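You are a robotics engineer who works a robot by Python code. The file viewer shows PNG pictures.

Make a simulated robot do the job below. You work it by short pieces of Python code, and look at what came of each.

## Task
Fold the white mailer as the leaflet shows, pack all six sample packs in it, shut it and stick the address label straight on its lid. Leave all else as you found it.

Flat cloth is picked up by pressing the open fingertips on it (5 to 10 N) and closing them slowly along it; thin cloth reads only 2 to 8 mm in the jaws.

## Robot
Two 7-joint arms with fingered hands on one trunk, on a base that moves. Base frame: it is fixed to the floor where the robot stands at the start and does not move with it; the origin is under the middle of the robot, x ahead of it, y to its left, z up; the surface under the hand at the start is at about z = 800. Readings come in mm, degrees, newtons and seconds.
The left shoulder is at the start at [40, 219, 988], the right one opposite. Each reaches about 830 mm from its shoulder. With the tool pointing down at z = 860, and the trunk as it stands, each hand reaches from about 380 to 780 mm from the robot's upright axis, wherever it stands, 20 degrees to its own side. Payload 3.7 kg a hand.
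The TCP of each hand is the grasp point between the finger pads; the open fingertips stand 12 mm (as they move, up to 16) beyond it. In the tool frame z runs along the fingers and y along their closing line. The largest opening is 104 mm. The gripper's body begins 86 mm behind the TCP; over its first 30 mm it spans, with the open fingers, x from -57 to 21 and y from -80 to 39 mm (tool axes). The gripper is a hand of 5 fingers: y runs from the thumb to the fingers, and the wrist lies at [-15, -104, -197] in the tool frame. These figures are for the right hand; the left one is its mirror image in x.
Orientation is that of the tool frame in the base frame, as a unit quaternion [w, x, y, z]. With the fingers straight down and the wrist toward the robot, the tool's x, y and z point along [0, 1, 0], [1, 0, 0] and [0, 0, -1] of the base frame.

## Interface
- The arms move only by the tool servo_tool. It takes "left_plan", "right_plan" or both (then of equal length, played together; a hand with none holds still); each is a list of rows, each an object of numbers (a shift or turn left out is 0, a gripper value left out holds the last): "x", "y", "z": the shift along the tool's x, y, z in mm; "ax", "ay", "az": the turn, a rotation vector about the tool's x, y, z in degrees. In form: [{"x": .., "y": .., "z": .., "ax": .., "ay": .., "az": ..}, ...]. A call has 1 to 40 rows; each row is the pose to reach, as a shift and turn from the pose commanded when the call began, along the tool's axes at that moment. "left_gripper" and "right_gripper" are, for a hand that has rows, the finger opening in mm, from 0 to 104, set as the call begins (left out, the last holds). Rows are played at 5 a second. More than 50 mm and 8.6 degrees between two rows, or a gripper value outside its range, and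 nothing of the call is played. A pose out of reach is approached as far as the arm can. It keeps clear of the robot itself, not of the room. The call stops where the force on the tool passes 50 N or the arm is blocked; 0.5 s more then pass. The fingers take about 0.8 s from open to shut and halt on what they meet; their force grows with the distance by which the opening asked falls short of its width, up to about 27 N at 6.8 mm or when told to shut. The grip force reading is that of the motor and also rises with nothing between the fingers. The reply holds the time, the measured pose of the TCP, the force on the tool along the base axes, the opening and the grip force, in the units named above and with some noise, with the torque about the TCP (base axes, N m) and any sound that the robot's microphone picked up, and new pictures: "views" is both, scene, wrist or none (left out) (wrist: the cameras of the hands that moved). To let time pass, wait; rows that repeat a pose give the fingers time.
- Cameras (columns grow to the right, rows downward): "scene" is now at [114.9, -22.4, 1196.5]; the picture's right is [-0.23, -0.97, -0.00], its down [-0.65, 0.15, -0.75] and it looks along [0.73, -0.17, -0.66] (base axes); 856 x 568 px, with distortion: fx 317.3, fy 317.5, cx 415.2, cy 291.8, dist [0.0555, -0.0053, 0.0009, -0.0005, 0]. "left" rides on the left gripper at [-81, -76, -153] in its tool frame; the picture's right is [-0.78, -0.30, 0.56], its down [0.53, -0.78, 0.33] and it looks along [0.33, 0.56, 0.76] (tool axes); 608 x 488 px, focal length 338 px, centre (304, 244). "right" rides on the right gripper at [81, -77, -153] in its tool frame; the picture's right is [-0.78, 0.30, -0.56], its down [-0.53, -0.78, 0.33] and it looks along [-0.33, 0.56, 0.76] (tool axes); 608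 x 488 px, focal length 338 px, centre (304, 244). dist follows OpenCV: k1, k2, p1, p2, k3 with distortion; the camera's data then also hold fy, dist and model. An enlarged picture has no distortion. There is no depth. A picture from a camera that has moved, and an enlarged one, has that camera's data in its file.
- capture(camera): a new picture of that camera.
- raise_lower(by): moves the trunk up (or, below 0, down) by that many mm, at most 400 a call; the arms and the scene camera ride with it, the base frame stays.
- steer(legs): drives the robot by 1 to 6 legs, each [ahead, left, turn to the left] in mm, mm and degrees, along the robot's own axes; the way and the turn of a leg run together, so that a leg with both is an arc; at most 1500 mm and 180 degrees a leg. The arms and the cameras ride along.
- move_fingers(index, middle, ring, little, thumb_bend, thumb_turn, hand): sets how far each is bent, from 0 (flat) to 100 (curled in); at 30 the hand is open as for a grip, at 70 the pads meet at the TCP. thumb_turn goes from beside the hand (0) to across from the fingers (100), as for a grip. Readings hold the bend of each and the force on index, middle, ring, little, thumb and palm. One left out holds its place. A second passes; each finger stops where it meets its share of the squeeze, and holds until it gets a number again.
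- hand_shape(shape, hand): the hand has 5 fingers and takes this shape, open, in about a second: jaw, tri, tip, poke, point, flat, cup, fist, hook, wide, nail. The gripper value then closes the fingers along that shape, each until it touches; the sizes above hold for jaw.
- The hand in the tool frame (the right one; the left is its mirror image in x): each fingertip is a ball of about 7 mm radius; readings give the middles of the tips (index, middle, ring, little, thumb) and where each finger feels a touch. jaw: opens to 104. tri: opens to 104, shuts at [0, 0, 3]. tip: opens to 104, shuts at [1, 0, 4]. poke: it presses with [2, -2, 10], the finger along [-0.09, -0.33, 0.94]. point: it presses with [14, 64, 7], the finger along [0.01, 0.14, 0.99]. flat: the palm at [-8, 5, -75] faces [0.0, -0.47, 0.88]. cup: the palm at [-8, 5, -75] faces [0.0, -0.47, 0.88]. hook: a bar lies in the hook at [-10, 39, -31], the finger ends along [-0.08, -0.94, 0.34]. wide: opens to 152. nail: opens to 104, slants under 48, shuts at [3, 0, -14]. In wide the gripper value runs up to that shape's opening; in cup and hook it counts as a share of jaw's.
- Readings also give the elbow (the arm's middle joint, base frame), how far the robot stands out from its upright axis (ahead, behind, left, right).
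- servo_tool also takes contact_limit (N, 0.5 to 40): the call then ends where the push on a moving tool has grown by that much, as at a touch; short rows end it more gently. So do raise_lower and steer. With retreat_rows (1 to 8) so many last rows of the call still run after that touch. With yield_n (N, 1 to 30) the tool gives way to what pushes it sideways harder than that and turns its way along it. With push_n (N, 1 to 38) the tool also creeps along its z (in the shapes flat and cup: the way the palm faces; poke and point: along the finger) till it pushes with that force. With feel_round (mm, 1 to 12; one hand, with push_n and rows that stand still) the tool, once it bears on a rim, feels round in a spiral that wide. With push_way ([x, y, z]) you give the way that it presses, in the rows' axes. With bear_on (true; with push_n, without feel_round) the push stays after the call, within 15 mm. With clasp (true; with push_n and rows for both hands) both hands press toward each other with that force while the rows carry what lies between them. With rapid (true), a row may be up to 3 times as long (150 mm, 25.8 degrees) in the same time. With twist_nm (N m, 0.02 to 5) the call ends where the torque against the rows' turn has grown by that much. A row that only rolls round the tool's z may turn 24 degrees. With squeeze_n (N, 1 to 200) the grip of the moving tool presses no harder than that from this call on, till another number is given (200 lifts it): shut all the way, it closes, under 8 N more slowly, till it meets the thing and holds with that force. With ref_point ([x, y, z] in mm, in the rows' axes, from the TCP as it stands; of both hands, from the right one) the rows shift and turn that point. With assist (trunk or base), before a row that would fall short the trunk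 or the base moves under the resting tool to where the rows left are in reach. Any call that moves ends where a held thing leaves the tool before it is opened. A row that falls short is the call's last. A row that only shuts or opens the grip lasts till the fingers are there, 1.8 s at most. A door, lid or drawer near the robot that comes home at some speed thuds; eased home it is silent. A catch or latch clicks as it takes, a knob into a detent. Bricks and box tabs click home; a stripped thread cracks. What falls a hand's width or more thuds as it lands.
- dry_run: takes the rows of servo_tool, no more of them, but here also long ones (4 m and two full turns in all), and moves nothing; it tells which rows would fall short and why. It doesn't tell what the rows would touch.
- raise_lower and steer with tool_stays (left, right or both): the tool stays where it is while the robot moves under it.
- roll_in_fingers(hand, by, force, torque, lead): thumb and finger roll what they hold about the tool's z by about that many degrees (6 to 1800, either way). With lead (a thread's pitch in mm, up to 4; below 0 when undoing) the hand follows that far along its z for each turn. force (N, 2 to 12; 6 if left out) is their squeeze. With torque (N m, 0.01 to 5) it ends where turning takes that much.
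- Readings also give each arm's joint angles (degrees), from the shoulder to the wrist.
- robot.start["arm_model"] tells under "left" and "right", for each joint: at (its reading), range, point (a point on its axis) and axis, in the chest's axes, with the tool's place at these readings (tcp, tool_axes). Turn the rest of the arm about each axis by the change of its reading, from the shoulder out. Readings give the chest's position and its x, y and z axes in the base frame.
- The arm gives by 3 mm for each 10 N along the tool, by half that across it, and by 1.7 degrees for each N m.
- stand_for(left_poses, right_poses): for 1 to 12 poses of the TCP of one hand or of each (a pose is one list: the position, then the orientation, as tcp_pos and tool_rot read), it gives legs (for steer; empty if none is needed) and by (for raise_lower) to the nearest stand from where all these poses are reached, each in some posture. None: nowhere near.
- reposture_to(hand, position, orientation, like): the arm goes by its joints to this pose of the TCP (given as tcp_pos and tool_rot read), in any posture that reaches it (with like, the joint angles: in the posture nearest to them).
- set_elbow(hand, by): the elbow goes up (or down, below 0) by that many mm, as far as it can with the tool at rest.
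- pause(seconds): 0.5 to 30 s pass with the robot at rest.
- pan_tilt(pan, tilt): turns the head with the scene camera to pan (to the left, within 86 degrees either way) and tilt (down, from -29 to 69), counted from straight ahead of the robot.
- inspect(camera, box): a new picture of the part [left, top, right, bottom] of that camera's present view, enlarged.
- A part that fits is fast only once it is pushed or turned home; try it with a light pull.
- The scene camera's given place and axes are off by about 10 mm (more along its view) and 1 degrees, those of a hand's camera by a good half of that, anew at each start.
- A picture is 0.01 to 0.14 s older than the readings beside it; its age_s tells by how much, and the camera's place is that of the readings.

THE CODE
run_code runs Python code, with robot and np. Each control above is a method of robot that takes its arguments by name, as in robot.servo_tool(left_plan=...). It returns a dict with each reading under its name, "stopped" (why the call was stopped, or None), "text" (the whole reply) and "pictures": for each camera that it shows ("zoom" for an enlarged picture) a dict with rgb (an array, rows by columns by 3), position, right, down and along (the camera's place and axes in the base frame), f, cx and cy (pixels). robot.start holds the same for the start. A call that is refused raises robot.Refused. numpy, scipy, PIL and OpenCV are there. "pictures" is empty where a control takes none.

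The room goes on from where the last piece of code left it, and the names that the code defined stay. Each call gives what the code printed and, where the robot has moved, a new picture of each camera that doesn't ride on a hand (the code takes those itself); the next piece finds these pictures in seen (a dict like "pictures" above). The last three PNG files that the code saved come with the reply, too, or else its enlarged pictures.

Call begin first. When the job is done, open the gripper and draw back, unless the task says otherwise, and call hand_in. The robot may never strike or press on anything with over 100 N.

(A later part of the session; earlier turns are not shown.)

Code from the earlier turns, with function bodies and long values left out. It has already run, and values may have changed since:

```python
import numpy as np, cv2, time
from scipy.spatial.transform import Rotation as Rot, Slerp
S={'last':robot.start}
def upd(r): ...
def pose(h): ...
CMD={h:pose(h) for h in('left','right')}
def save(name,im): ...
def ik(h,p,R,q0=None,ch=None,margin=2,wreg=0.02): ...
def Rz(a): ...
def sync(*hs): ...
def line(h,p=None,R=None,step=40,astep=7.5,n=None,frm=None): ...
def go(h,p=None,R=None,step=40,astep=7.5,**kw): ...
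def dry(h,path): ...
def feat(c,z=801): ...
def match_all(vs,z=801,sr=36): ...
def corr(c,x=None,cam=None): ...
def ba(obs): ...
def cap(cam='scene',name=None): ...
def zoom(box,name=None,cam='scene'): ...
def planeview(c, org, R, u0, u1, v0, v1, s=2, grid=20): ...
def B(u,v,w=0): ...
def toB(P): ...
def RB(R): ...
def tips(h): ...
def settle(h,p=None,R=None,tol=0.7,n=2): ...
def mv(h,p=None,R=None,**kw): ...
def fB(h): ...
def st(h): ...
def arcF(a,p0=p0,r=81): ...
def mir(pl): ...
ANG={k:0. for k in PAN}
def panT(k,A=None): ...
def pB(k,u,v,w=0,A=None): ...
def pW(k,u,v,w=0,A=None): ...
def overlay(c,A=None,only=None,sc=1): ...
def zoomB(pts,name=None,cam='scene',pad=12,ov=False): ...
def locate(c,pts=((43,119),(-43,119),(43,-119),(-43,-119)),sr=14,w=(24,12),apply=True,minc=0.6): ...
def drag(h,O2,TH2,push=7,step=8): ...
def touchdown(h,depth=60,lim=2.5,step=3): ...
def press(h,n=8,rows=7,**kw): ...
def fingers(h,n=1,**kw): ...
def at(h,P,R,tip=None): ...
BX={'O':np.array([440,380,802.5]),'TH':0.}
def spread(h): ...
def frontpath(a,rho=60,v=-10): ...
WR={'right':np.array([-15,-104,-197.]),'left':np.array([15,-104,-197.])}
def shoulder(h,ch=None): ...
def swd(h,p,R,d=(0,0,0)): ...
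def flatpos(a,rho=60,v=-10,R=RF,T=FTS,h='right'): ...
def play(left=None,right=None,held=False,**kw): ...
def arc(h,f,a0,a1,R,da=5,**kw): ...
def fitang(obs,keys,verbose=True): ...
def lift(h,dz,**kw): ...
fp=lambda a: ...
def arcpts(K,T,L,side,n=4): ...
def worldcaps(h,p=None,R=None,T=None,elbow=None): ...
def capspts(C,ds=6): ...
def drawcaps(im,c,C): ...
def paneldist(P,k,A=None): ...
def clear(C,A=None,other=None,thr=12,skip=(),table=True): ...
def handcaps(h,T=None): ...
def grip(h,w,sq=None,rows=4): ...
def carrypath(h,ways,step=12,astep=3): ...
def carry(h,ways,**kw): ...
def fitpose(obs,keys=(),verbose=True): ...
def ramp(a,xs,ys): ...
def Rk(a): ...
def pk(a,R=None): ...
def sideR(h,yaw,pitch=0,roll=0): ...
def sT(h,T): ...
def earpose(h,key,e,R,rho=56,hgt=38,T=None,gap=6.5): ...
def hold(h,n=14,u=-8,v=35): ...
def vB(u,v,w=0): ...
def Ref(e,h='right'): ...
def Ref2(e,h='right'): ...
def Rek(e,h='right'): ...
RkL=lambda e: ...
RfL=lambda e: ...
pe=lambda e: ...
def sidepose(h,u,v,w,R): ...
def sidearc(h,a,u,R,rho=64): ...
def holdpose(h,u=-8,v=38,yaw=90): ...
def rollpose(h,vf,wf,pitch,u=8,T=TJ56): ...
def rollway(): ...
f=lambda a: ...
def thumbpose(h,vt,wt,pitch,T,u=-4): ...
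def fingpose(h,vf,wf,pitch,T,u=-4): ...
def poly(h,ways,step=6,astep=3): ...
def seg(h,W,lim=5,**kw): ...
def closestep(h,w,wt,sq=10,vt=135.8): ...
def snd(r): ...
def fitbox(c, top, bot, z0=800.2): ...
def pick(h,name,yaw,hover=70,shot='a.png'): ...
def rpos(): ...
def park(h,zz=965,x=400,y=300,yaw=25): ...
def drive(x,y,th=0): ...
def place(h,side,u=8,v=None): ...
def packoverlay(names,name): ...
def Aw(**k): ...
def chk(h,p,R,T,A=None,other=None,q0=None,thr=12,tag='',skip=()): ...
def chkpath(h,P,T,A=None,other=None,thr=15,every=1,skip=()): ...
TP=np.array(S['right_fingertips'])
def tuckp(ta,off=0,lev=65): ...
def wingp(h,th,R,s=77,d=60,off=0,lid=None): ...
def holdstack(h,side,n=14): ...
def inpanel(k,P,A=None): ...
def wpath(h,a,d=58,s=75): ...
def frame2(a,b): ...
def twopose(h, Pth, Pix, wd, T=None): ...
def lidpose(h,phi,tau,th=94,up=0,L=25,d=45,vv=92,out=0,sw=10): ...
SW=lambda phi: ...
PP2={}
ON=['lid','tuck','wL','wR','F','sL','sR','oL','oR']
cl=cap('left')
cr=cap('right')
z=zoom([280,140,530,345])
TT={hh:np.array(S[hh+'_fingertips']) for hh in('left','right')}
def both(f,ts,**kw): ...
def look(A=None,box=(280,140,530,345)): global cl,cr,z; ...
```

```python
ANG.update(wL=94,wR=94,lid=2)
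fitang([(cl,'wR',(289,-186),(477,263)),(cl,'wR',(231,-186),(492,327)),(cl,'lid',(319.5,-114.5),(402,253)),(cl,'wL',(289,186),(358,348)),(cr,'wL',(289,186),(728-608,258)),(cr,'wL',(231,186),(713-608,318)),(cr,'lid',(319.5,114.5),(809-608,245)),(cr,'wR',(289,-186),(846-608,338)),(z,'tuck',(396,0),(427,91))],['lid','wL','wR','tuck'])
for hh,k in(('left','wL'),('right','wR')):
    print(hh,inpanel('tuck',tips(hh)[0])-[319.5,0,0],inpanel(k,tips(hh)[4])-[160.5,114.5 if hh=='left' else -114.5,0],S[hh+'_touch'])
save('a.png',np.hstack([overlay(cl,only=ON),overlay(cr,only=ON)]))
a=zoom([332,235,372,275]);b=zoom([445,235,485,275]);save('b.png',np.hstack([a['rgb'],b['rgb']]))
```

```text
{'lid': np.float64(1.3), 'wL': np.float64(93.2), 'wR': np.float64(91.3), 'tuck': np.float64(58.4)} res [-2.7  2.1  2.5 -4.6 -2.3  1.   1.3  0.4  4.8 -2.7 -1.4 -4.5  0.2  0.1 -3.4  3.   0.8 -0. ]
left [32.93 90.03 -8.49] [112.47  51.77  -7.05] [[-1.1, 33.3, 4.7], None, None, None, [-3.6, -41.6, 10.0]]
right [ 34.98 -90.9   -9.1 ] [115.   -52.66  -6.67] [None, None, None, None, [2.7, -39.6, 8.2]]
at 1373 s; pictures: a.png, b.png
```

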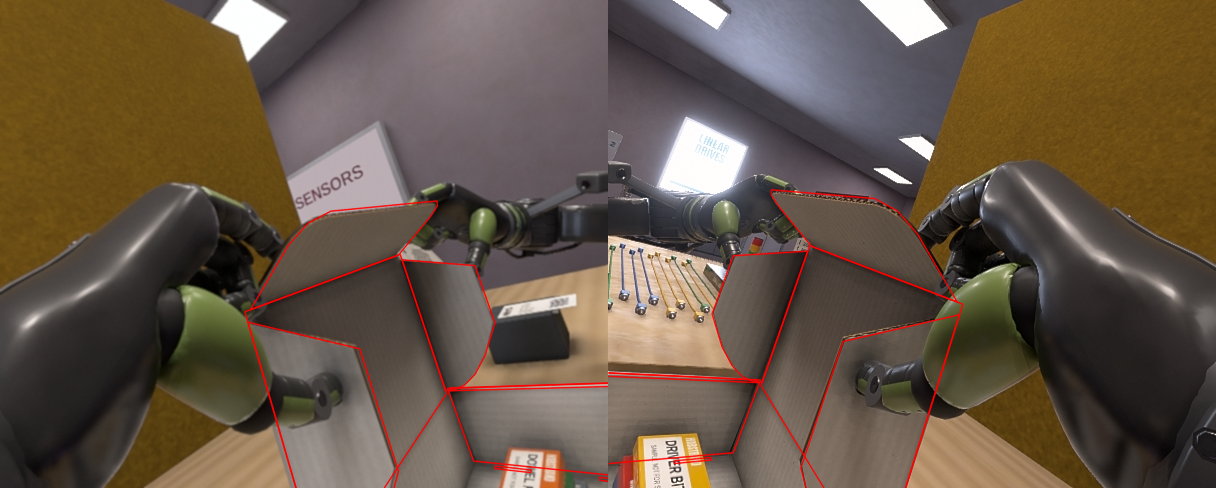

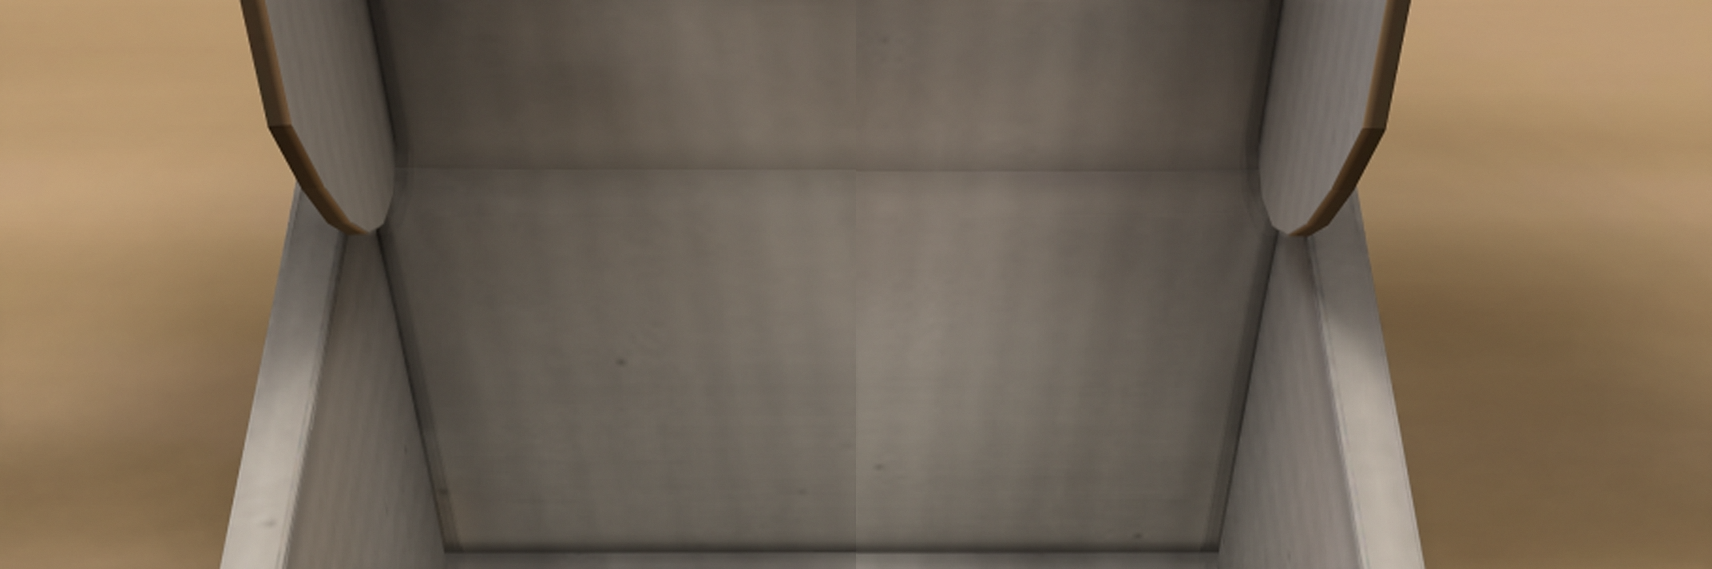

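```python
TAU=lambda phi: float(np.interp(phi,[1,4,10,30,45,56],[59,67,74,76,73,69]))
fl=lambda hh,phi: lidpose(hh,phi,TAU(phi),L=33,d=51,th=94,vv=91,sw=SW(phi))[:2]
r=both(fl,np.r_[np.linspace(1.3,10,10),np.linspace(11.5,25,10)],contact_limit=6)
look(Aw(lid=25,tuck=75),box=(270,160,540,350))
```

```text
left meanF [-0.4  1.8  2.7] ff [3.1, 0.0, 0.0, 0.0, 1.3, 0.1] ix,th [[-17.1, 92.1, 224.9], [-10.0, 115.9, 161.7]]
right meanF [ 0.1 -1.1  0.1] ff [0.0, 0.0, 0.0, 0.0, 1.3, 0.0] ix,th [[-21.9, -89.0, 228.0], [-14.0, -118.6, 152.8]]
None []
at 1378 s; pictures: scene, a.png, b.png
```

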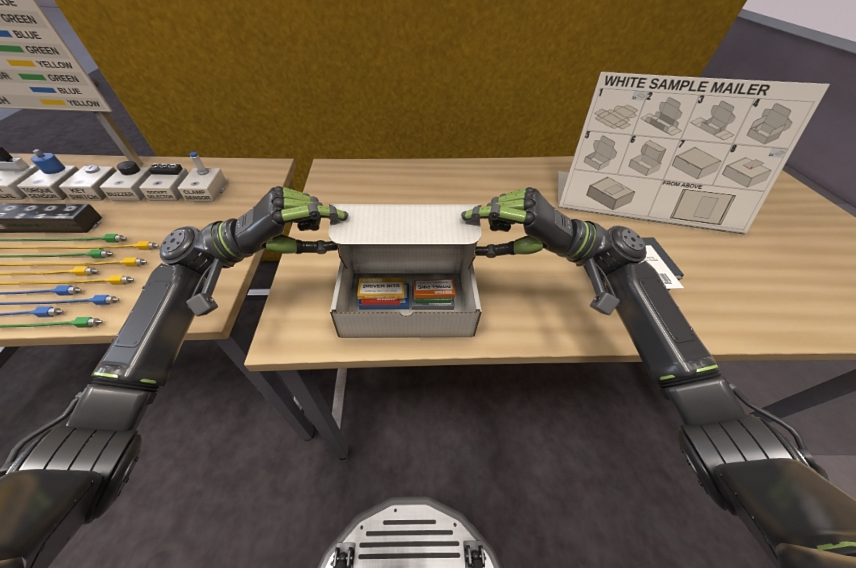

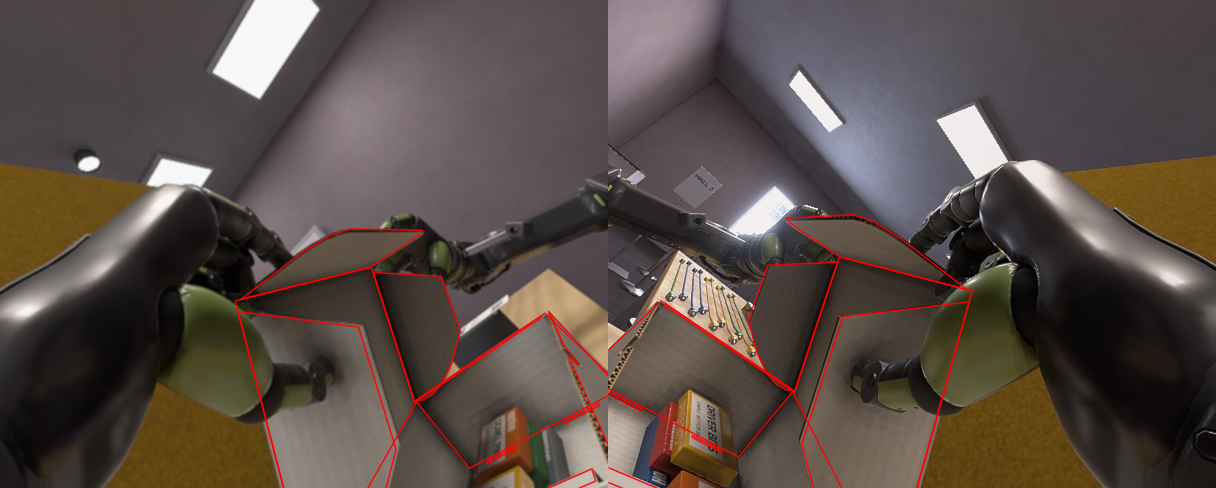

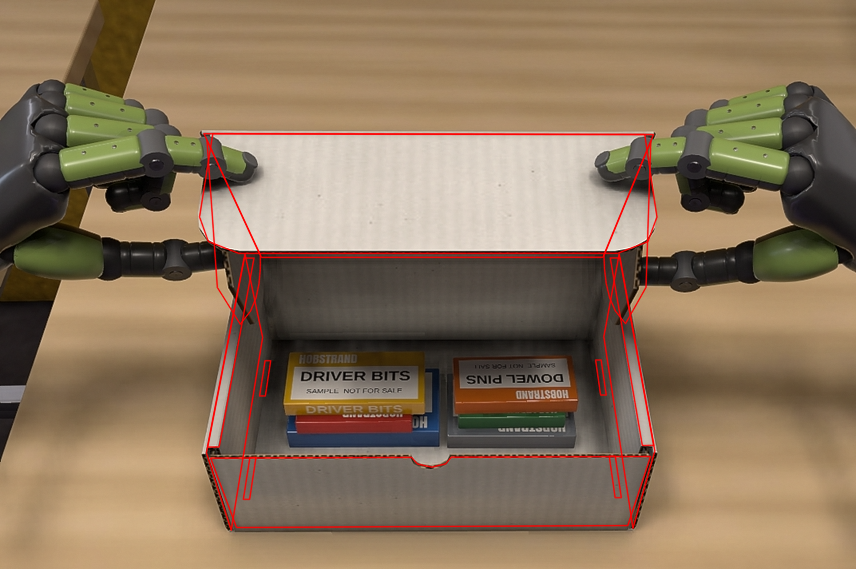

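```python
for hh in('left','right'): print(hh,S[hh+'_width'],np.array(S[hh+'_fingertips'])[[0,4]],pose(hh)[0]-CMD[hh][0],S[hh+'_joint angles'])
fl=lambda hh,phi: lidpose(hh,phi,TAU(phi),L=33,d=float(np.interp(phi,[25,55],[51,47])),th=float(np.interp(phi,[25,33],[94,90 if hh=='left' else 92])),vv=91,sw=SW(phi))[:2]
r=both(fl,np.linspace(26,42,11),contact_limit=6)
look(Aw(lid=42,tuck=73,wL=93,wR=93),box=(270,170,540,360))
```

```text
left 55.5 [[  1.   36.    4.1]
 [ -0.5 -31.9   2.9]] [ 2.41 -0.38  1.73] [30.6, 29.2, -14.6, 83.0, 138.1, -71.2, -89.1]
right 66.2 [[  0.   40.    3.8]
 [  2.7 -41.1   2.6]] [-0.49  1.9   1.04] [31.7, 31.5, -19.1, 84.5, 140.5, -67.9, -91.1]
left meanF [-1.1  1.8  2.5] ff [3.1, 0.1, 0.0, 0.1, 1.4, 0.0] ix,th [[-56.0, 92.3, 190.9], [-29.3, 119.2, 133.2]]
right meanF [-0.3 -1.3  0. ] ff [0.1, 0.0, 0.0, 0.0, 1.2, 0.1] ix,th [[-59.3, -89.2, 190.9], [-28.2, -121.3, 123.2]]
None []
at 1381 s; pictures: scene, a.png, b.png
```

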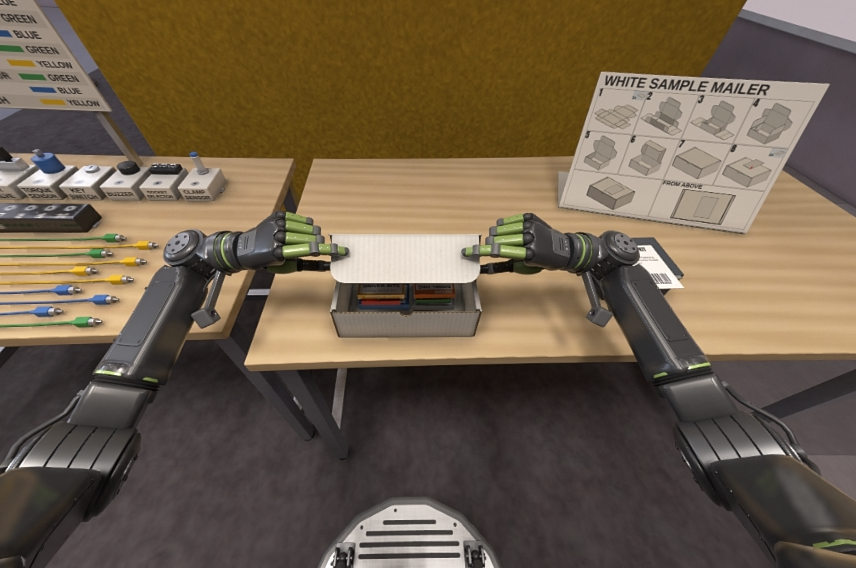

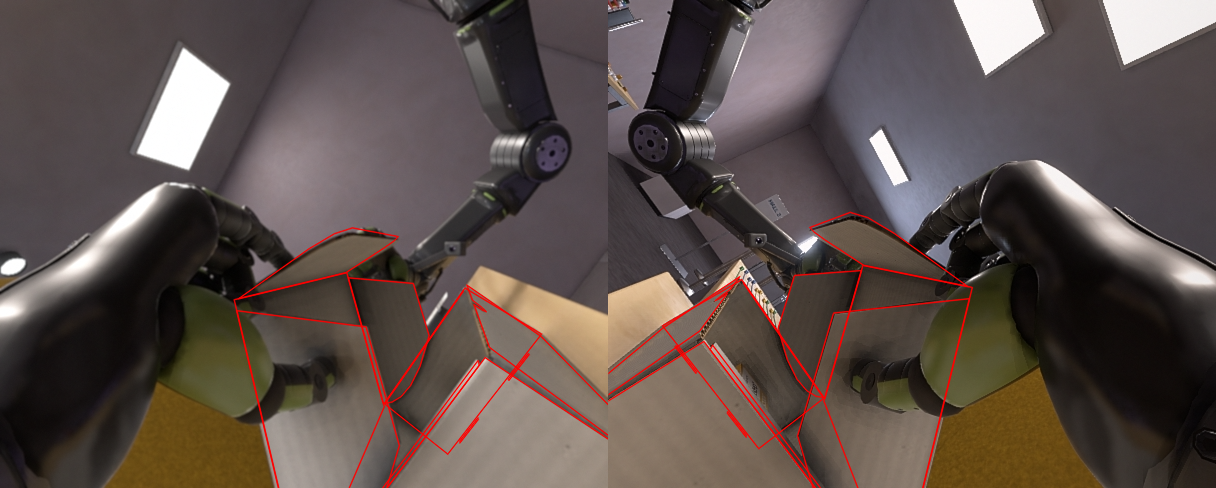

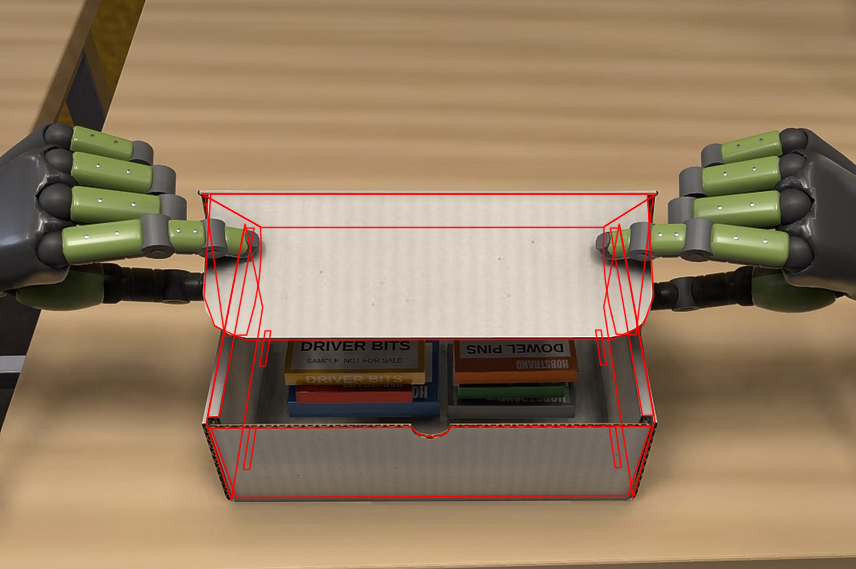

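```python
r=both(fl,np.linspace(43,56,10),contact_limit=6)
for hh in('left','right'): print(hh,S[hh+'_width'],clear(worldcaps(hh),Aw(lid=56,tuck=69,wL=92,wR=92),thr=14))
look(Aw(lid=56,tuck=69,wL=92,wR=92),box=(270,190,540,370))
```

```text
left meanF [-0.7  1.5  1.3] ff [2.2, 0.1, 0.1, 0.1, 1.1, 0.1] ix,th [[-80.5, 91.4, 156.2], [-40.4, 118.7, 107.0]]
right meanF [ 0.5 -1.4  0. ] ff [0.0, 0.0, 0.1, 0.0, 0.8, 0.0] ix,th [[-85.8, -90.0, 156.7], [-39.3, -121.3, 99.3]]
None []
left 55.0 {('f2', 'lid'): 9.9, ('f0', 'tuck'): 11.0, ('f0tip', 'tuck'): -2.8, ('f1', 'tuck'): 10.1, ('f2', 'tuck'): 13.0, ('f1', 'wL'): 12.2, ('f2', 'wL'): 11.0, ('thtip', 'wL'): -4.1}
right 65.2 {('f2', 'lid'): 10.4, ('f0', 'tuck'): 13.3, ('f0tip', 'tuck'): 0.6, ('f1', 'tuck'): 9.7, ('f1tip', 'tuck'): 13.9, ('f2', 'tuck'): 13.0, ('thtip', 'eFR'): 11.8, ('thtip', 'oR'): 11.2, ('thtip', 'sR'): 8.5, ('thtip', 'iR'): 10.9, ('f1', 'wR'): 12.3, ('f2', 'wR'): 11.4, ('thtip', 'wR'): -1.3}
at 1384 s; pictures: scene, a.png, b.png
```

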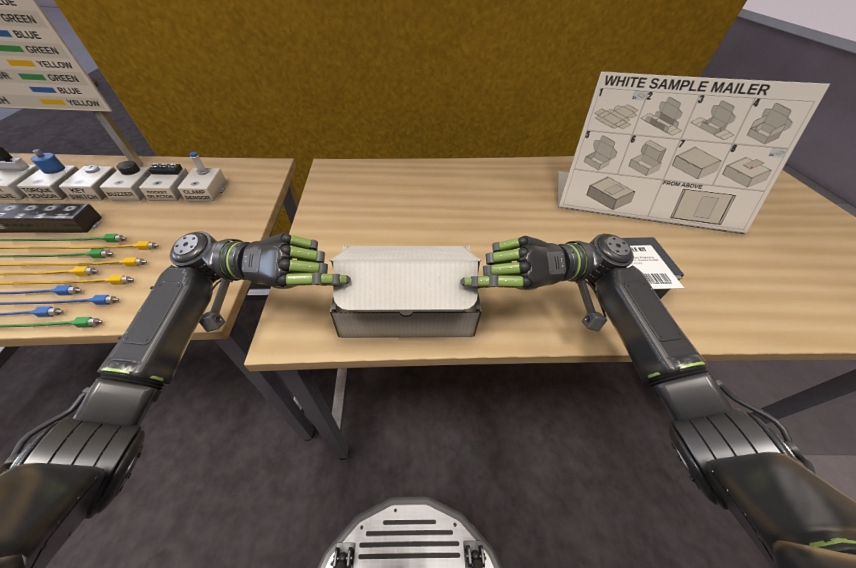

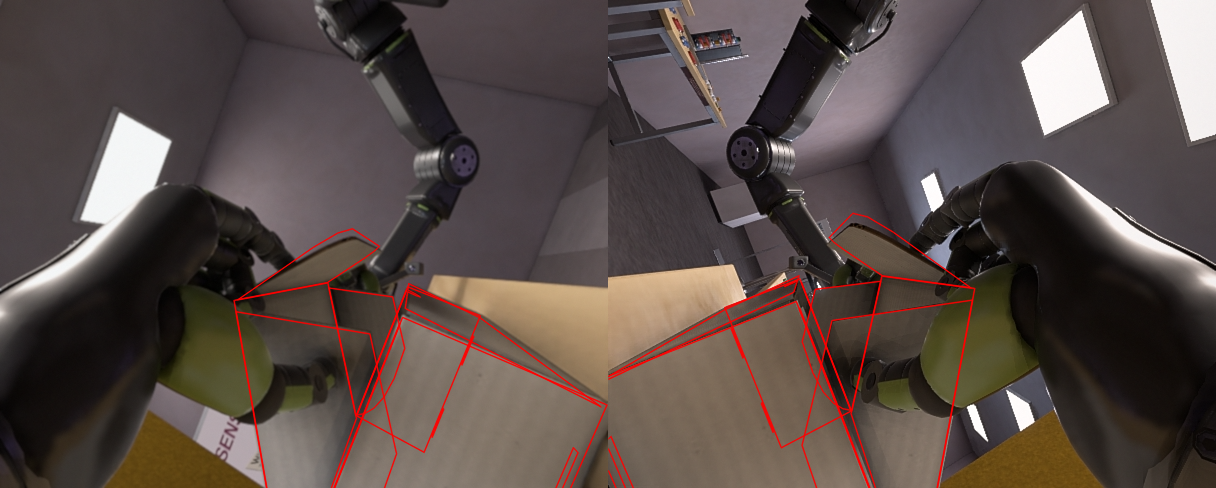

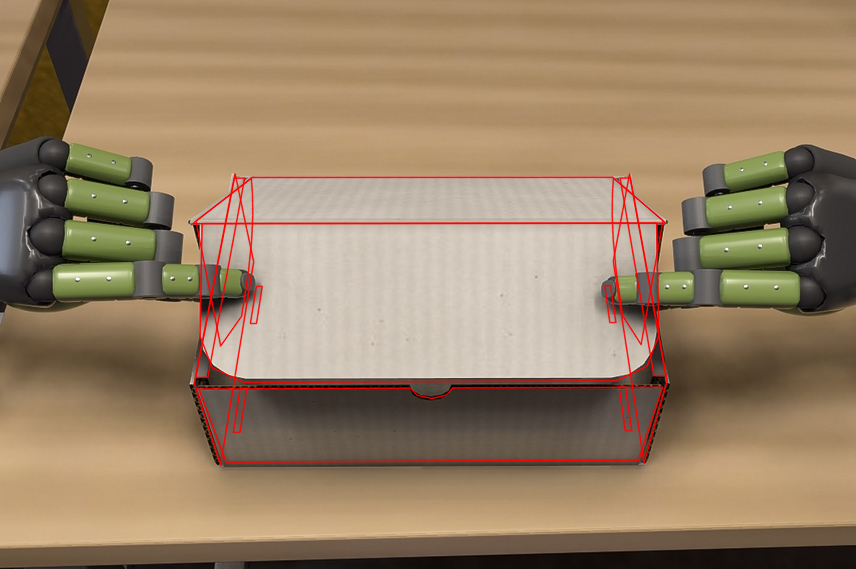

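```python
P0={hh:CMD[hh] for hh in('left','right')}
def off(hh,o,up): return P0[hh][0]+vB(0,(1 if hh=='left' else -1)*o,0)+vB(-0.2,0,1)*up,P0[hh][1]
r=both(lambda hh,t: off(hh,t,0),np.linspace(2,9,4))
r=both(lambda hh,t: off(hh,9,t),np.linspace(3,39,13))
look(Aw(lid=46,tuck=61,wL=90,wR=90),box=(270,170,540,360))
```

```text
left meanF [-0.2 -0.4  0.8] ff [0.5, 0.1, 0.1, 0.0, 0.0, 0.0] ix,th [[-84.5, 95.4, 157.8], [-34.9, 129.8, 99.1]]
right meanF [-0.1 -0.2  0.6] ff [0.6, 0.1, 0.1, 0.0, 0.0, 0.0] ix,th [[-84.0, -97.5, 158.6], [-34.8, -130.0, 101.2]]
None []
left meanF [-0.1 -0.1 -0.2] ff [0.0, 0.0, 0.1, 0.0, 0.0, 0.0] ix,th [[-90.7, 98.4, 196.2], [-41.8, 131.7, 138.2]]
right meanF [-0.1  0.1 -0.1] ff [0.0, 0.1, 0.1, 0.0, 0.0, 0.1] ix,th [[-92.3, -98.0, 195.4], [-44.1, -130.5, 138.5]]
None []
at 1389 s; pictures: scene, a.png, b.png
```

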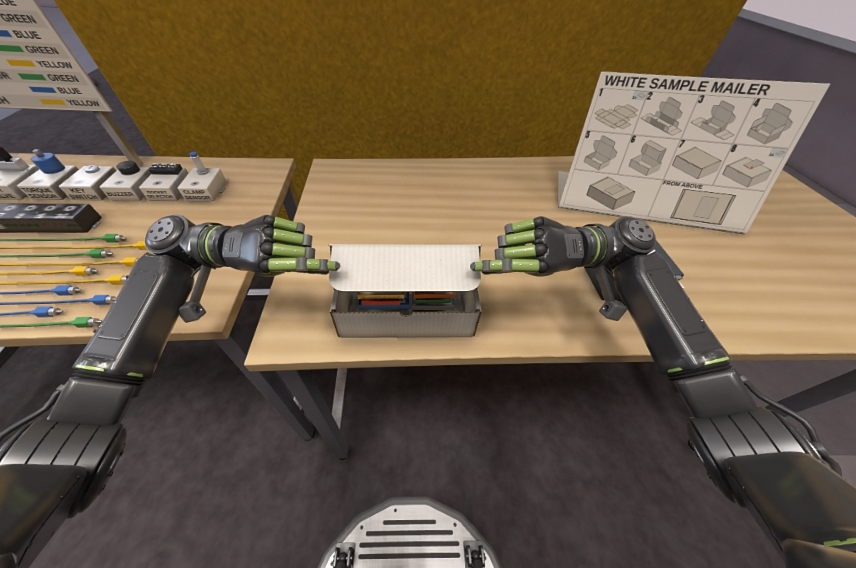

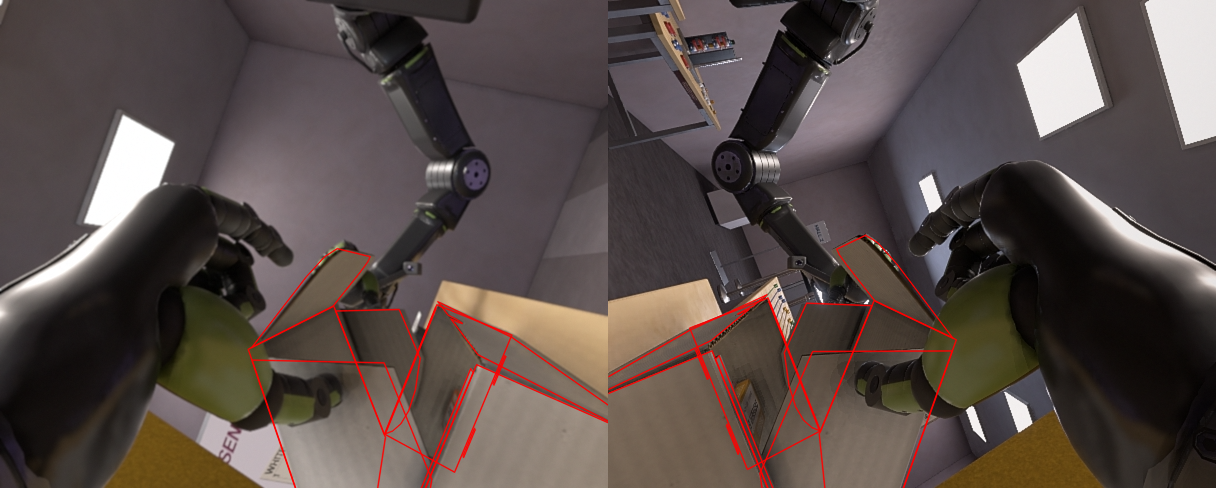

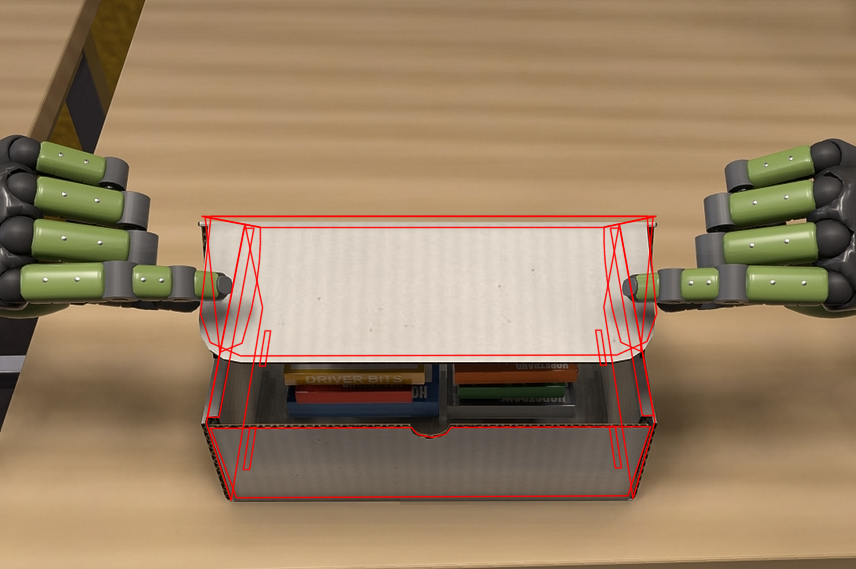

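```python
ANG.update(wL=89,wR=89,lid=47.5,tuck=61)
r=both(lambda hh,t: off(hh,9+t,39+t*0.6),np.linspace(10,60,6))
grip('right',52,rows=5);upd(robot.pause(seconds=0.5));b=S['right_bend'];print(b,S['right_fingertips'])
fingers('right',index=b[0],thumb_bend=b[4])
TT['right']=np.array(S['right_fingertips']);print(np.linalg.norm(TT['right'][0]-TT['right'][4]))
from scipy.optimize import brentq
def tuckpose(phi,tau,L=50,offT=0,offI=0,v=-5,sw=40,K=None):
    A=Aw(lid=phi,tuck=tau)
    if K is not None: A['K']=K;A['lid']=phi+90-K
    Pth=pW('tuck',319.5+L,v,-9.3-offT,A);D=np.linalg.norm(TT['right'][0]-TT['right'][4])
    s=brentq(lambda s:np.linalg.norm(pW('lid',160.5+s,v,-9.3-offI,A)-Pth)-D,80,175)
    Pix=pW('lid',160.5+s,v,-9.3-offI,A)
    y=(Pix-Pth)/D;up=np.cross(y,vB(0,1,0))
    p,R=twopose('right',Pth,Pix,up*np.cos(np.radians(sw))+vB(0,-1,0)*np.sin(np.radians(sw)))
    return p,R,A,s
TPl=sT('left',TP)
for yaw,pit in [(90,0),(75,-10),(70,-20),(60,-10),(90,-20)]:
    R=sideR('left',yaw,pit);p=at('left',B(80.5+2.3+9,5,50),R,TPl[0]);q,CL_=chk('left',p,R,TPl,None,thr=15,tag=(yaw,pit),q0=[70,20,-70,70,80,-60,-20])
for sw in (20,40):
    q=np.array([60,60,-60,110,60,-50,20.])
    for phi,tau in [(47.5,61),(52,80),(56,102),(67,102)]:
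        p,R,A,s=tuckpose(phi,tau,sw=sw);q,_=chk('right',p,R,TT['right'],A,CL_,q,thr=14,tag=(sw,phi,round(s),toB(p+R@WR['right']).round()))
```

```text
left meanF [-0.2  0.1  0.2] ff [0.1, 0.0, 0.0, 0.0, 0.0, 0.1] ix,th [[-96.3, 158.3, 233.4], [-47.5, 191.6, 175.4]]
right meanF [-0.5 -0.3  0.1] ff [0.1, 0.1, 0.0, 0.0, 0.0, 0.0] ix,th [[-99.7, -156.4, 232.4], [-51.5, -188.9, 175.5]]
None []
right width 51.9 ff [0.0, 0.0, 0.0, 0.0, 0.0, 0.0] F [-0.4, 0.2, 1.0]
[50.0, 93.0, 95.0, 96.0, 50.0, 100.0] [[0.0, 33.2, 4.1], [-8.7, -2.5, -48.3], [-24.9, -7.1, -55.6], [-36.7, -7.5, -62.1], [0.3, -34.0, 2.8]]
right tips [[6.5, 33.1, 3.4], [-8.7, -2.5, -48.3], [-24.9, -7.1, -55.6], [-36.7, -7.5, -62.1], [0.3, -34.0, 2.8]] bend [50.0, 93.0, 95.0, 96.0, 50.0, 100.0]
67.3885005026822
(90, 0) left q [ 75.  10. -60.  32.  95. -80. -74.] err 0.0 0.0 swd 597 {('f0', 'K'): 2.0, ('f0tip', 'K'): 2.1, ('th', 'K'): -4.4, ('thtip', 'K'): -4.3, ('f0', 'lid'): 4.0, ('f0tip', 'lid'): 8.8, ('th', 'lid'): -6.3, ('thtip', 'lid'): -4.5}
(75, -10) left q [ 64.  24. -58.  60.  96. -64. -54.] err 0.0 0.0 swd 549 {('f0', 'K'): 0.0, ('f0tip', 'K'): 2.1, ('f1', 'K'): 6.4, ('f1tip', 'K'): 6.3, ('th', 'K'): 1.8, ('thtip', 'K'): -6.6, ('palm', 'lid'): 13.2, ('f0', 'lid'): 0.4, ('f0tip', 'lid'): 8.0, ('f1', 'lid'): 10.4, ('f1tip', 'lid'): 6.8, ('th', 'lid'): -14.0, ('thtip', 'lid'): 1.0, ('th', 'sL'): 15.0, ('th', 'wL'): 3.7}
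(70, -20) left q [ 55.  28. -53.  67.  99. -55. -56.] err 0.0 0.0 swd 532 {('palm', 'K'): 11.7, ('f0', 'K'): -3.4, ('f0tip', 'K'): 0.6, ('f1', 'K'): -0.6, ('f1tip', 'K'): -4.2, ('f2', 'K'): 10.9, ('f2tip', 'K'): 8.6, ('th', 'K'): 7.6, ('thtip', 'K'): -2.8, ('palm', 'lid'): -0.4, ('f0', 'lid'): -2.7, ('f0tip', 'lid'): 7.8, ('f1', 'lid'): 9.6, ('f1tip', 'lid'): 0.9, ('f2tip', 'lid'): 9.4, ('th', 'lid'): -16.0, ('thtip', 'lid'): 8.4, ('th', 'eKL'): 6.0, ('th', 'oL'): 6.3, ('th', 'sL'): -0.1, ('th', 'iL'): -0.4, ('palm', 'wL'): 4.4, ('th', 'wL'): -13.5}
(60, -10) left q [ 62.  32. -64.  78.  84. -51. -26.] err 0.0 0.0 swd 499 {('f0', 'K'): -3.3, ('f0tip', 'K'): 0.6, ('f1', 'K'): -8.5, ('f1tip', 'K'): -6.5, ('f2', 'K'): -2.1, ('f2tip', 'K'): -0.8, ('f3', 'K'): 9.1, ('f3tip', 'K'): 11.1, ('th', 'K'): 14.8, ('thtip', 'K'): 1.2, ('flange', 'lid'): 9.9, ('palm', 'lid'): 3.7, ('f0', 'lid'): -3.1, ('f0tip', 'lid'): 6.8, ('f1', 'lid'): -0.3, ('f1tip', 'lid'): -7.0, ('f2', 'lid'): -0.2, ('f2tip', 'lid'): -0.8, ('f3', 'lid'): 9.4, ('f3tip', 'lid'): 10.9, ('th', 'lid'): -15.6, ('thtip', 'lid'): 5.0, ('cam', 'lid'): -1.1, ('brk', 'lid'): 5.1, ('cam', 'tuck'): -11.2, ('brk', 'tuck'): 1.8, ('flange', 'wL'): 10.5, ('palm', 'wL'): 11.3, ('th', 'wL'): 2.4, ('cam', 'wL'): 1.9, ('brk', 'wL'): 4.4}
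(90, -20) left q [ 70.   8. -47.  19. 104. -81. -93.] err 0.1 0.0 swd 608 {('f0', 'K'): 2.0, ('f0tip', 'K'): 2.1, ('th', 'K'): -12.6, ('thtip', 'K'): -7.0, ('f0', 'lid'): 4.2, ('f0tip', 'lid'): 10.2, ('th', 'lid'): -8.3, ('thtip', 'lid'): 7.2, ('th', 'eKL'): 3.3, ('th', 'oL'): 4.0, ('th', 'sL'): 0.7, ('th', 'iL'): 0.2, ('th', 'wL'): -0.7}
(20, 47.5, 145, array([-172.,  -73.,  362.])) right q [  71.   24.  -61.  121.   43. -100.   88.] err 0.0 0.0 swd 336 {('f0tip', 'lid'): -0.0, ('f1', 'lid'): 14.0, ('f2', 'lid'): 13.3, ('f0tip', 'tuck'): 10.1, ('f1', 'tuck'): 13.2, ('f2', 'tuck'): 13.0, ('thtip', 'tuck'): -0.5}
(20, 52, 141, array([-221.,  -73.,  303.])) right q [ 66.  27. -71. 131.  19. -96.  92.] err 0.0 0.0 swd 292 {('f0tip', 'lid'): -0.0, ('f1', 'lid'): 7.8, ('f1tip', 'lid'): 11.5, ('f2', 'lid'): 7.3, ('f0tip', 'tuck'): 13.5, ('f1', 'tuck'): 6.8, ('f1tip', 'tuck'): 9.5, ('f2', 'tuck'): 6.8, ('f3', 'tuck'): 13.7, ('thtip', 'tuck'): -0.5}
(20, 56, 127, array([-234.,  -73.,  253.])) right q [ 62.  29. -78. 132.   2. -91.  95.] err 0.0 0.0 swd 288 {('f0tip', 'lid'): -0.0, ('f1', 'lid'): -4.7, ('f1tip', 'lid'): -2.7, ('f2', 'lid'): -5.8, ('f2tip', 'lid'): 5.6, ('f3', 'lid'): 1.4, ('f3tip', 'lid'): 10.2, ('f1', 'tuck'): -7.0, ('f1tip', 'tuck'): -5.0, ('f2', 'tuck'): -4.8, ('f2tip', 'tuck'): 2.0, ('f3', 'tuck'): 0.5, ('f3tip', 'tuck'): 7.7, ('thtip', 'tuck'): -0.5}
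(20, 67, 127, array([-262.,  -73.,  190.])) right q [ 56.  30. -88. 131. -21. -89.  99.] err 0.0 0.0 swd 289 {('thtip', 'F'): 7.0, ('f0tip', 'lid'): -0.0, ('f1', 'lid'): -4.7, ('f1tip', 'lid'): -2.7, ('f2', 'lid'): -5.8, ('f2tip', 'lid'): 5.6, ('f3', 'lid'): 1.4, ('f3tip', 'lid'): 10.2, ('f1', 'tuck'): -7.0, ('f1tip', 'tuck'): -5.0, ('f2', 'tuck'): -4.8, ('f2tip', 'tuck'): 2.0, ('f3', 'tuck'): 0.5, ('f3tip', 'tuck'): 7.7, ('thtip', 'tuck'): -0.5}
(40, 47.5, 145, array([-170., -133.,  328.])) right q [ 57.  33. -52. 126.  42. -81.  90.] err 0.0 0.0 swd 314 {('f0tip', 'lid'): -0.0, ('f1', 'lid'): 4.3, ('f1tip', 'lid'): 9.2, ('f2', 'lid'): -2.6, ('f2tip', 'lid'): 13.2, ('f3', 'lid'): -0.8, ('f0tip', 'tuck'): 10.1, ('f1', 'tuck'): 3.4, ('f1tip', 'tuck'): 6.9, ('f2', 'tuck'): -2.2, ('f2tip', 'tuck'): 5.2, ('f3', 'tuck'): -2.0, ('f3tip', 'tuck'): 6.6, ('thtip', 'tuck'): -0.5}
(40, 52, 141, array([-209., -133.,  270.])) right q [ 48.  36. -56. 133.  18. -71.  91.] err 0.0 0.0 swd 282 {('f0tip', 'lid'): -0.0, ('f1', 'lid'): -1.9, ('f1tip', 'lid'): 3.7, ('f2', 'lid'): -6.9, ('f2tip', 'lid'): 9.9, ('f3', 'lid'): -6.5, ('f3tip', 'lid'): 11.4, ('palm', 'tuck'): 12.8, ('f0tip', 'tuck'): 13.5, ('f1', 'tuck'): -2.9, ('f1tip', 'tuck'): 0.9, ('f2', 'tuck'): -8.4, ('f2tip', 'tuck'): 0.5, ('f3', 'tuck'): -8.5, ('f3tip', 'tuck'): 2.0, ('thtip', 'tuck'): -0.5}
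(40, 56, 127, array([-217., -133.,  223.])) right q [ 40.  37. -59. 132.   1. -62.  91.] err 0.0 0.0 swd 286 {('palm', 'lid'): 0.6, ('f0', 'lid'): 13.7, ('f0tip', 'lid'): -0.0, ('f1', 'lid'): -9.0, ('f1tip', 'lid'): -2.7, ('f2', 'lid'): -8.6, ('f2tip', 'lid'): 7.7, ('f3', 'lid'): -9.0, ('f3tip', 'lid'): 8.3, ('palm', 'tuck'): -1.6, ('f1', 'tuck'): -5.9, ('f1tip', 'tuck'): -5.8, ('f2', 'tuck'): -8.5, ('f2tip', 'tuck'): -6.5, ('f3', 'tuck'): -9.0, ('f3tip', 'tuck'): -7.0, ('thtip', 'tuck'): -0.5}
(40, 67, 127, array([-239., -133.,  164.])) right q [ 29.  38. -61. 130. -23. -51.  96.] err 0.0 0.0 swd 295 {('thtip', 'F'): 7.0, ('palm', 'lid'): 0.6, ('f0', 'lid'): 13.7, ('f0tip', 'lid'): -0.0, ('f1', 'lid'): -9.0, ('f1tip', 'lid'): -2.7, ('f2', 'lid'): -8.6, ('f2tip', 'lid'): 7.7, ('f3', 'lid'): -9.0, ('f3tip', 'lid'): 8.3, ('palm', 'tuck'): -1.6, ('f1', 'tuck'): -5.9, ('f1tip', 'tuck'): -5.8, ('f2', 'tuck'): -8.5, ('f2tip', 'tuck'): -6.5, ('f3', 'tuck'): -9.0, ('f3tip', 'tuck'): -7.0, ('thtip', 'tuck'): -0.5}
at 1395 s; pictures: scene
```

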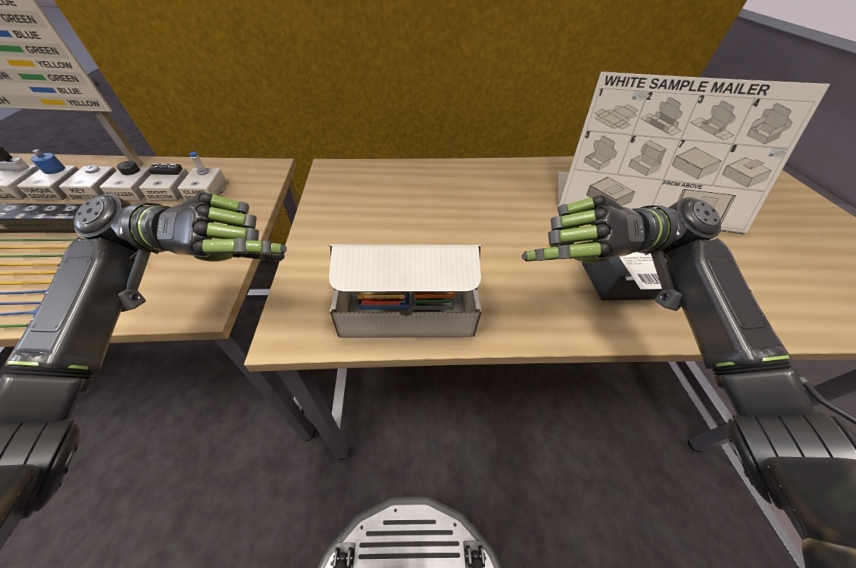

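```python
for hh in('left','right'):
    sg=1 if hh=='left' else -1;sync(hh)
    go(hh,CMD[hh][0]+vB(-10,sg*70,25),CMD[hh][1],step=25,quiet=True)
    park(hh,zz=1040,x=390,y=310)
drive(-30,400,-22)
upd(robot.hand_shape(shape='poke',hand='left'));sync();TPK=np.array(S['left_fingertips']);print(TPK)
fingers('right',middle=25,ring=22,little=20)
TT['right']=np.array(S['right_fingertips'])
for yaw,pit,roll in [(90,0,0),(90,0,-10),(80,0,-10),(90,-15,-10),(100,-15,0)]:
    R=sideR('left',yaw,pit,roll);p=at('left',B(80.5+2.3+9,5,58),R,TPK[0]);q,CL_=chk('left',p,R,TPK,None,thr=15,tag=(yaw,pit,roll),q0=[70,20,-70,70,80,-60,-20]);print(toB(p+R@WR['left']))
for sw in (15,30):
    q=np.array([60,60,-60,110,60,-50,20.])
    for phi,tau in [(47.5,61),(52,80),(56,102),(67,102)]:
        p,R,A,s=tuckpose(phi,tau,sw=sw);q,_=chk('right',p,R,TT['right'],A,CL_,q,thr=14,tag=(sw,phi,round(s),toB(p+R@WR['right']).round()))
c=cap('scene');save('a.png',overlay(c,only=ON))
```

```text
left at B [-121.13  307.76  238.7 ] q [-16.9, 96.0, 38.4, 124.2, 98.1, -68.1, 14.7] elbow [47.0, 910.0, 1162.2] F [0.0, 0.4, 0.5] None
right at B [-123.64 -310.19  237.2 ] q [-15.5, 97.7, 36.0, 124.7, 98.1, -66.7, 16.4] elbow [7.8, -153.9, 1169.3] F [-0.6, 0.2, -0.7] None
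[-25.0, 393.8, -22.5] None []
[[ -2.    4.2   4.2]
 [  8.9  -2.9 -42.2]
 [ 25.5  -7.6 -51.4]
 [ 38.5  -9.1 -55.7]
 [-11.8  -0.4 -36.7]]
right tips [[6.5, 33.1, 3.4], [-10.0, 6.5, -27.1], [-27.3, 0.3, -34.7], [-38.5, -3.3, -42.8], [0.3, -34.0, 2.8]] bend [50.0, 80.0, 83.0, 84.0, 50.0, 100.0]
(90, 0, 0) left q [ 66.  43. -61.  76.  96. -70. -45.] err 0.0 0.0 swd 505 {('f0', 'K'): -1.4, ('f0tip', 'K'): 1.0, ('f1', 'K'): 13.0, ('f1tip', 'K'): 15.0, ('th', 'K'): 7.6, ('thtip', 'K'): 10.1, ('f0', 'lid'): -0.4, ('f0tip', 'lid'): 5.3, ('f1', 'lid'): 13.1, ('th', 'lid'): 0.6, ('thtip', 'lid'): 3.1}
[108.8 113.2 259.2]
(90, 0, -10) left q [ 65.  48. -64.  87.  89. -61. -42.] err 0.0 0.0 swd 471 {('f0', 'K'): -5.1, ('f0tip', 'K'): -1.6, ('f1', 'K'): 8.9, ('f1tip', 'K'): 10.9, ('th', 'K'): 6.4, ('thtip', 'K'): 8.9, ('f0', 'lid'): -4.4, ('f0tip', 'lid'): 3.7, ('f1', 'lid'): 8.6, ('f1tip', 'lid'): 10.6, ('th', 'lid'): -5.8, ('thtip', 'lid'): -3.3, ('cam', 'lid'): 3.5, ('cam', 'tuck'): 4.7, ('cam', 'wL'): 13.5}
[ 73.6 113.2 259.1]
(80, 0, -10) left q [ 66.  49. -66.  92.  81. -58. -26.] err 0.0 0.0 swd 454 {('f0', 'K'): -1.9, ('f0tip', 'K'): 1.1, ('f1', 'K'): 10.1, ('f1tip', 'K'): 12.1, ('th', 'K'): 8.8, ('thtip', 'K'): 10.1, ('f0', 'lid'): -1.3, ('f0tip', 'lid'): 5.7, ('f1', 'lid'): 9.9, ('f1tip', 'lid'): 11.9, ('th', 'lid'): -9.0, ('thtip', 'lid'): -6.5, ('cam', 'lid'): -1.9, ('brk', 'lid'): 11.1, ('cam', 'tuck'): -2.0, ('brk', 'tuck'): 11.0}
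[ 55.09 108.4  259.1 ]
(90, -15, -10) left q [ 53.  51. -52.  87. 100. -52. -54.] err 0.0 0.0 swd 470 {('f0', 'K'): -4.2, ('f0tip', 'K'): -1.6, ('f1', 'K'): 9.6, ('f1tip', 'K'): 11.6, ('th', 'K'): -0.7, ('thtip', 'K'): 1.8, ('f0', 'lid'): -4.2, ('f0tip', 'lid'): 1.4, ('f1', 'lid'): 9.2, ('f1tip', 'lid'): 11.2, ('th', 'lid'): -10.0, ('thtip', 'lid'): -7.5, ('cam', 'lid'): -5.8, ('brk', 'lid'): 7.2, ('cam', 'tuck'): 5.4, ('cam', 'wL'): -7.1, ('brk', 'wL'): 5.9}
[ 73.6  161.56 224.24]
(100, -15, 0) left q [ 58.  41. -48.  67. 108. -75. -68.] err 0.0 0.0 swd 531 {('f0', 'K'): -2.8, ('f0tip', 'K'): -0.8, ('f1', 'K'): 13.3, ('th', 'K'): -0.2, ('thtip', 'K'): 2.3, ('f0', 'lid'): -2.5, ('f0tip', 'lid'): 1.7, ('f1', 'lid'): 13.3, ('th', 'lid'): -1.3, ('thtip', 'lid'): 1.2}
[135.73 156.26 224.34]
(15, 47.5, 145, array([-173.,  -57.,  367.])) right q [ 77.   4. -68. 107.  44. -94.  78.] err 0.0 0.0 swd 396 {('f0tip', 'lid'): -0.0, ('f1', 'lid'): 8.2, ('f1tip', 'lid'): 10.0, ('f2', 'lid'): 7.4, ('f2tip', 'lid'): 9.4, ('f0tip', 'tuck'): 10.1, ('f1', 'tuck'): 8.9, ('f1tip', 'tuck'): 9.7, ('f2', 'tuck'): 6.7, ('f2tip', 'tuck'): 8.7, ('thtip', 'tuck'): -0.5}
(15, 52, 141, array([-222.,  -57.,  307.])) right q [ 71.   8. -77. 118.  22. -89.  85.] err 0.0 0.0 swd 348 {('f0tip', 'lid'): -0.0, ('f1', 'lid'): 3.6, ('f1tip', 'lid'): 4.0, ('f2', 'lid'): 1.2, ('f2tip', 'lid'): 3.2, ('f3', 'lid'): 11.5, ('f3tip', 'lid'): 13.5, ('f0tip', 'tuck'): 13.5, ('f1', 'tuck'): 5.2, ('f1tip', 'tuck'): 4.0, ('f2', 'tuck'): 0.5, ('f2tip', 'tuck'): 2.5, ('f3', 'tuck'): 9.7, ('f3tip', 'tuck'): 11.7, ('thtip', 'tuck'): -0.5}
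(15, 56, 127, array([-237.,  -57.,  258.])) right q [ 68.  10. -84. 120.   6. -85.  89.] err 0.0 0.0 swd 341 {('f0tip', 'lid'): -0.0, ('f1', 'lid'): 1.3, ('f1tip', 'lid'): -7.0, ('f2', 'lid'): -6.8, ('f2tip', 'lid'): -6.3, ('f3', 'lid'): -2.8, ('f3tip', 'lid'): -0.8, ('f1', 'tuck'): 7.3, ('f1tip', 'tuck'): -5.4, ('f2', 'tuck'): -2.4, ('f2tip', 'tuck'): -7.0, ('f3', 'tuck'): -4.1, ('f3tip', 'tuck'): -2.1, ('thtip', 'tuck'): -0.5}
(15, 67, 127, array([-265.,  -57.,  194.])) right q [ 62.  12. -93. 121. -15. -83.  95.] err 0.0 0.0 swd 335 {('thtip', 'F'): 7.0, ('f0tip', 'lid'): -0.0, ('f1', 'lid'): 1.3, ('f1tip', 'lid'): -7.0, ('f2', 'lid'): -6.8, ('f2tip', 'lid'): -6.3, ('f3', 'lid'): -2.8, ('f3tip', 'lid'): -0.8, ('f1', 'tuck'): 7.3, ('f1tip', 'tuck'): -5.4, ('f2', 'tuck'): -2.4, ('f2tip', 'tuck'): -7.0, ('f3', 'tuck'): -4.1, ('f3tip', 'tuck'): -2.1, ('thtip', 'tuck'): -0.5}
(30, 47.5, 145, array([-171., -105.,  348.])) right q [ 69.  10. -63. 111.  45. -83.  80.] err 0.0 0.0 swd 380 {('f0tip', 'lid'): -0.0, ('f1', 'lid'): 3.2, ('f1tip', 'lid'): 3.9, ('f2', 'lid'): -3.1, ('f2tip', 'lid'): -1.1, ('f3', 'lid'): 4.6, ('f3tip', 'lid'): 6.6, ('f0tip', 'tuck'): 10.1, ('f1', 'tuck'): 4.4, ('f1tip', 'tuck'): 3.8, ('f2', 'tuck'): -3.8, ('f2tip', 'tuck'): -1.8, ('f3', 'tuck'): 2.4, ('f3tip', 'tuck'): 4.4, ('thtip', 'tuck'): -0.5}
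(30, 52, 141, array([-216., -105.,  289.])) right q [ 61.  15. -69. 121.  23. -75.  82.] err 0.0 0.0 swd 338 {('f0tip', 'lid'): -0.0, ('f1', 'lid'): 0.0, ('f1tip', 'lid'): -1.9, ('f2', 'lid'): -8.9, ('f2tip', 'lid'): -6.9, ('f3', 'lid'): -1.1, ('f3tip', 'lid'): 1.2, ('f0tip', 'tuck'): 13.5, ('f1', 'tuck'): 2.6, ('f1tip', 'tuck'): -1.0, ('f2', 'tuck'): -7.6, ('f2tip', 'tuck'): -5.6, ('f3', 'tuck'): -3.7, ('f3tip', 'tuck'): -1.7, ('thtip', 'tuck'): -0.5}
(30, 56, 127, array([-227., -105.,  240.])) right q [ 54.  17. -73. 121.   6. -66.  84.] err 0.0 0.0 swd 336 {('f0tip', 'lid'): -0.0, ('f1', 'lid'): -1.5, ('f1tip', 'lid'): -5.8, ('f2', 'lid'): -8.7, ('f2tip', 'lid'): -6.7, ('f3', 'lid'): -9.0, ('f3tip', 'lid'): -2.9, ('palm', 'tuck'): 12.9, ('f1', 'tuck'): 9.6, ('f1tip', 'tuck'): -7.0, ('f2', 'tuck'): 4.9, ('f2tip', 'tuck'): -5.6, ('f3', 'tuck'): -3.3, ('f3tip', 'tuck'): -6.4, ('thtip', 'tuck'): -0.5}
(30, 67, 127, array([-252., -105.,  179.])) right q [ 45.  20. -77. 122. -16. -57.  88.] err 0.0 0.0 swd 334 {('thtip', 'F'): 7.0, ('f0tip', 'lid'): -0.0, ('f1', 'lid'): -1.5, ('f1tip', 'lid'): -5.8, ('f2', 'lid'): -8.7, ('f2tip', 'lid'): -6.7, ('f3', 'lid'): -9.0, ('f3tip', 'lid'): -2.9, ('palm', 'tuck'): 12.9, ('f1', 'tuck'): 9.6, ('f1tip', 'tuck'): -7.0, ('f2', 'tuck'): 4.9, ('f2tip', 'tuck'): -5.6, ('f3', 'tuck'): -3.3, ('f3tip', 'tuck'): -6.4, ('thtip', 'tuck'): -0.5}
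at 1413 s; pictures: scene, a.png
```

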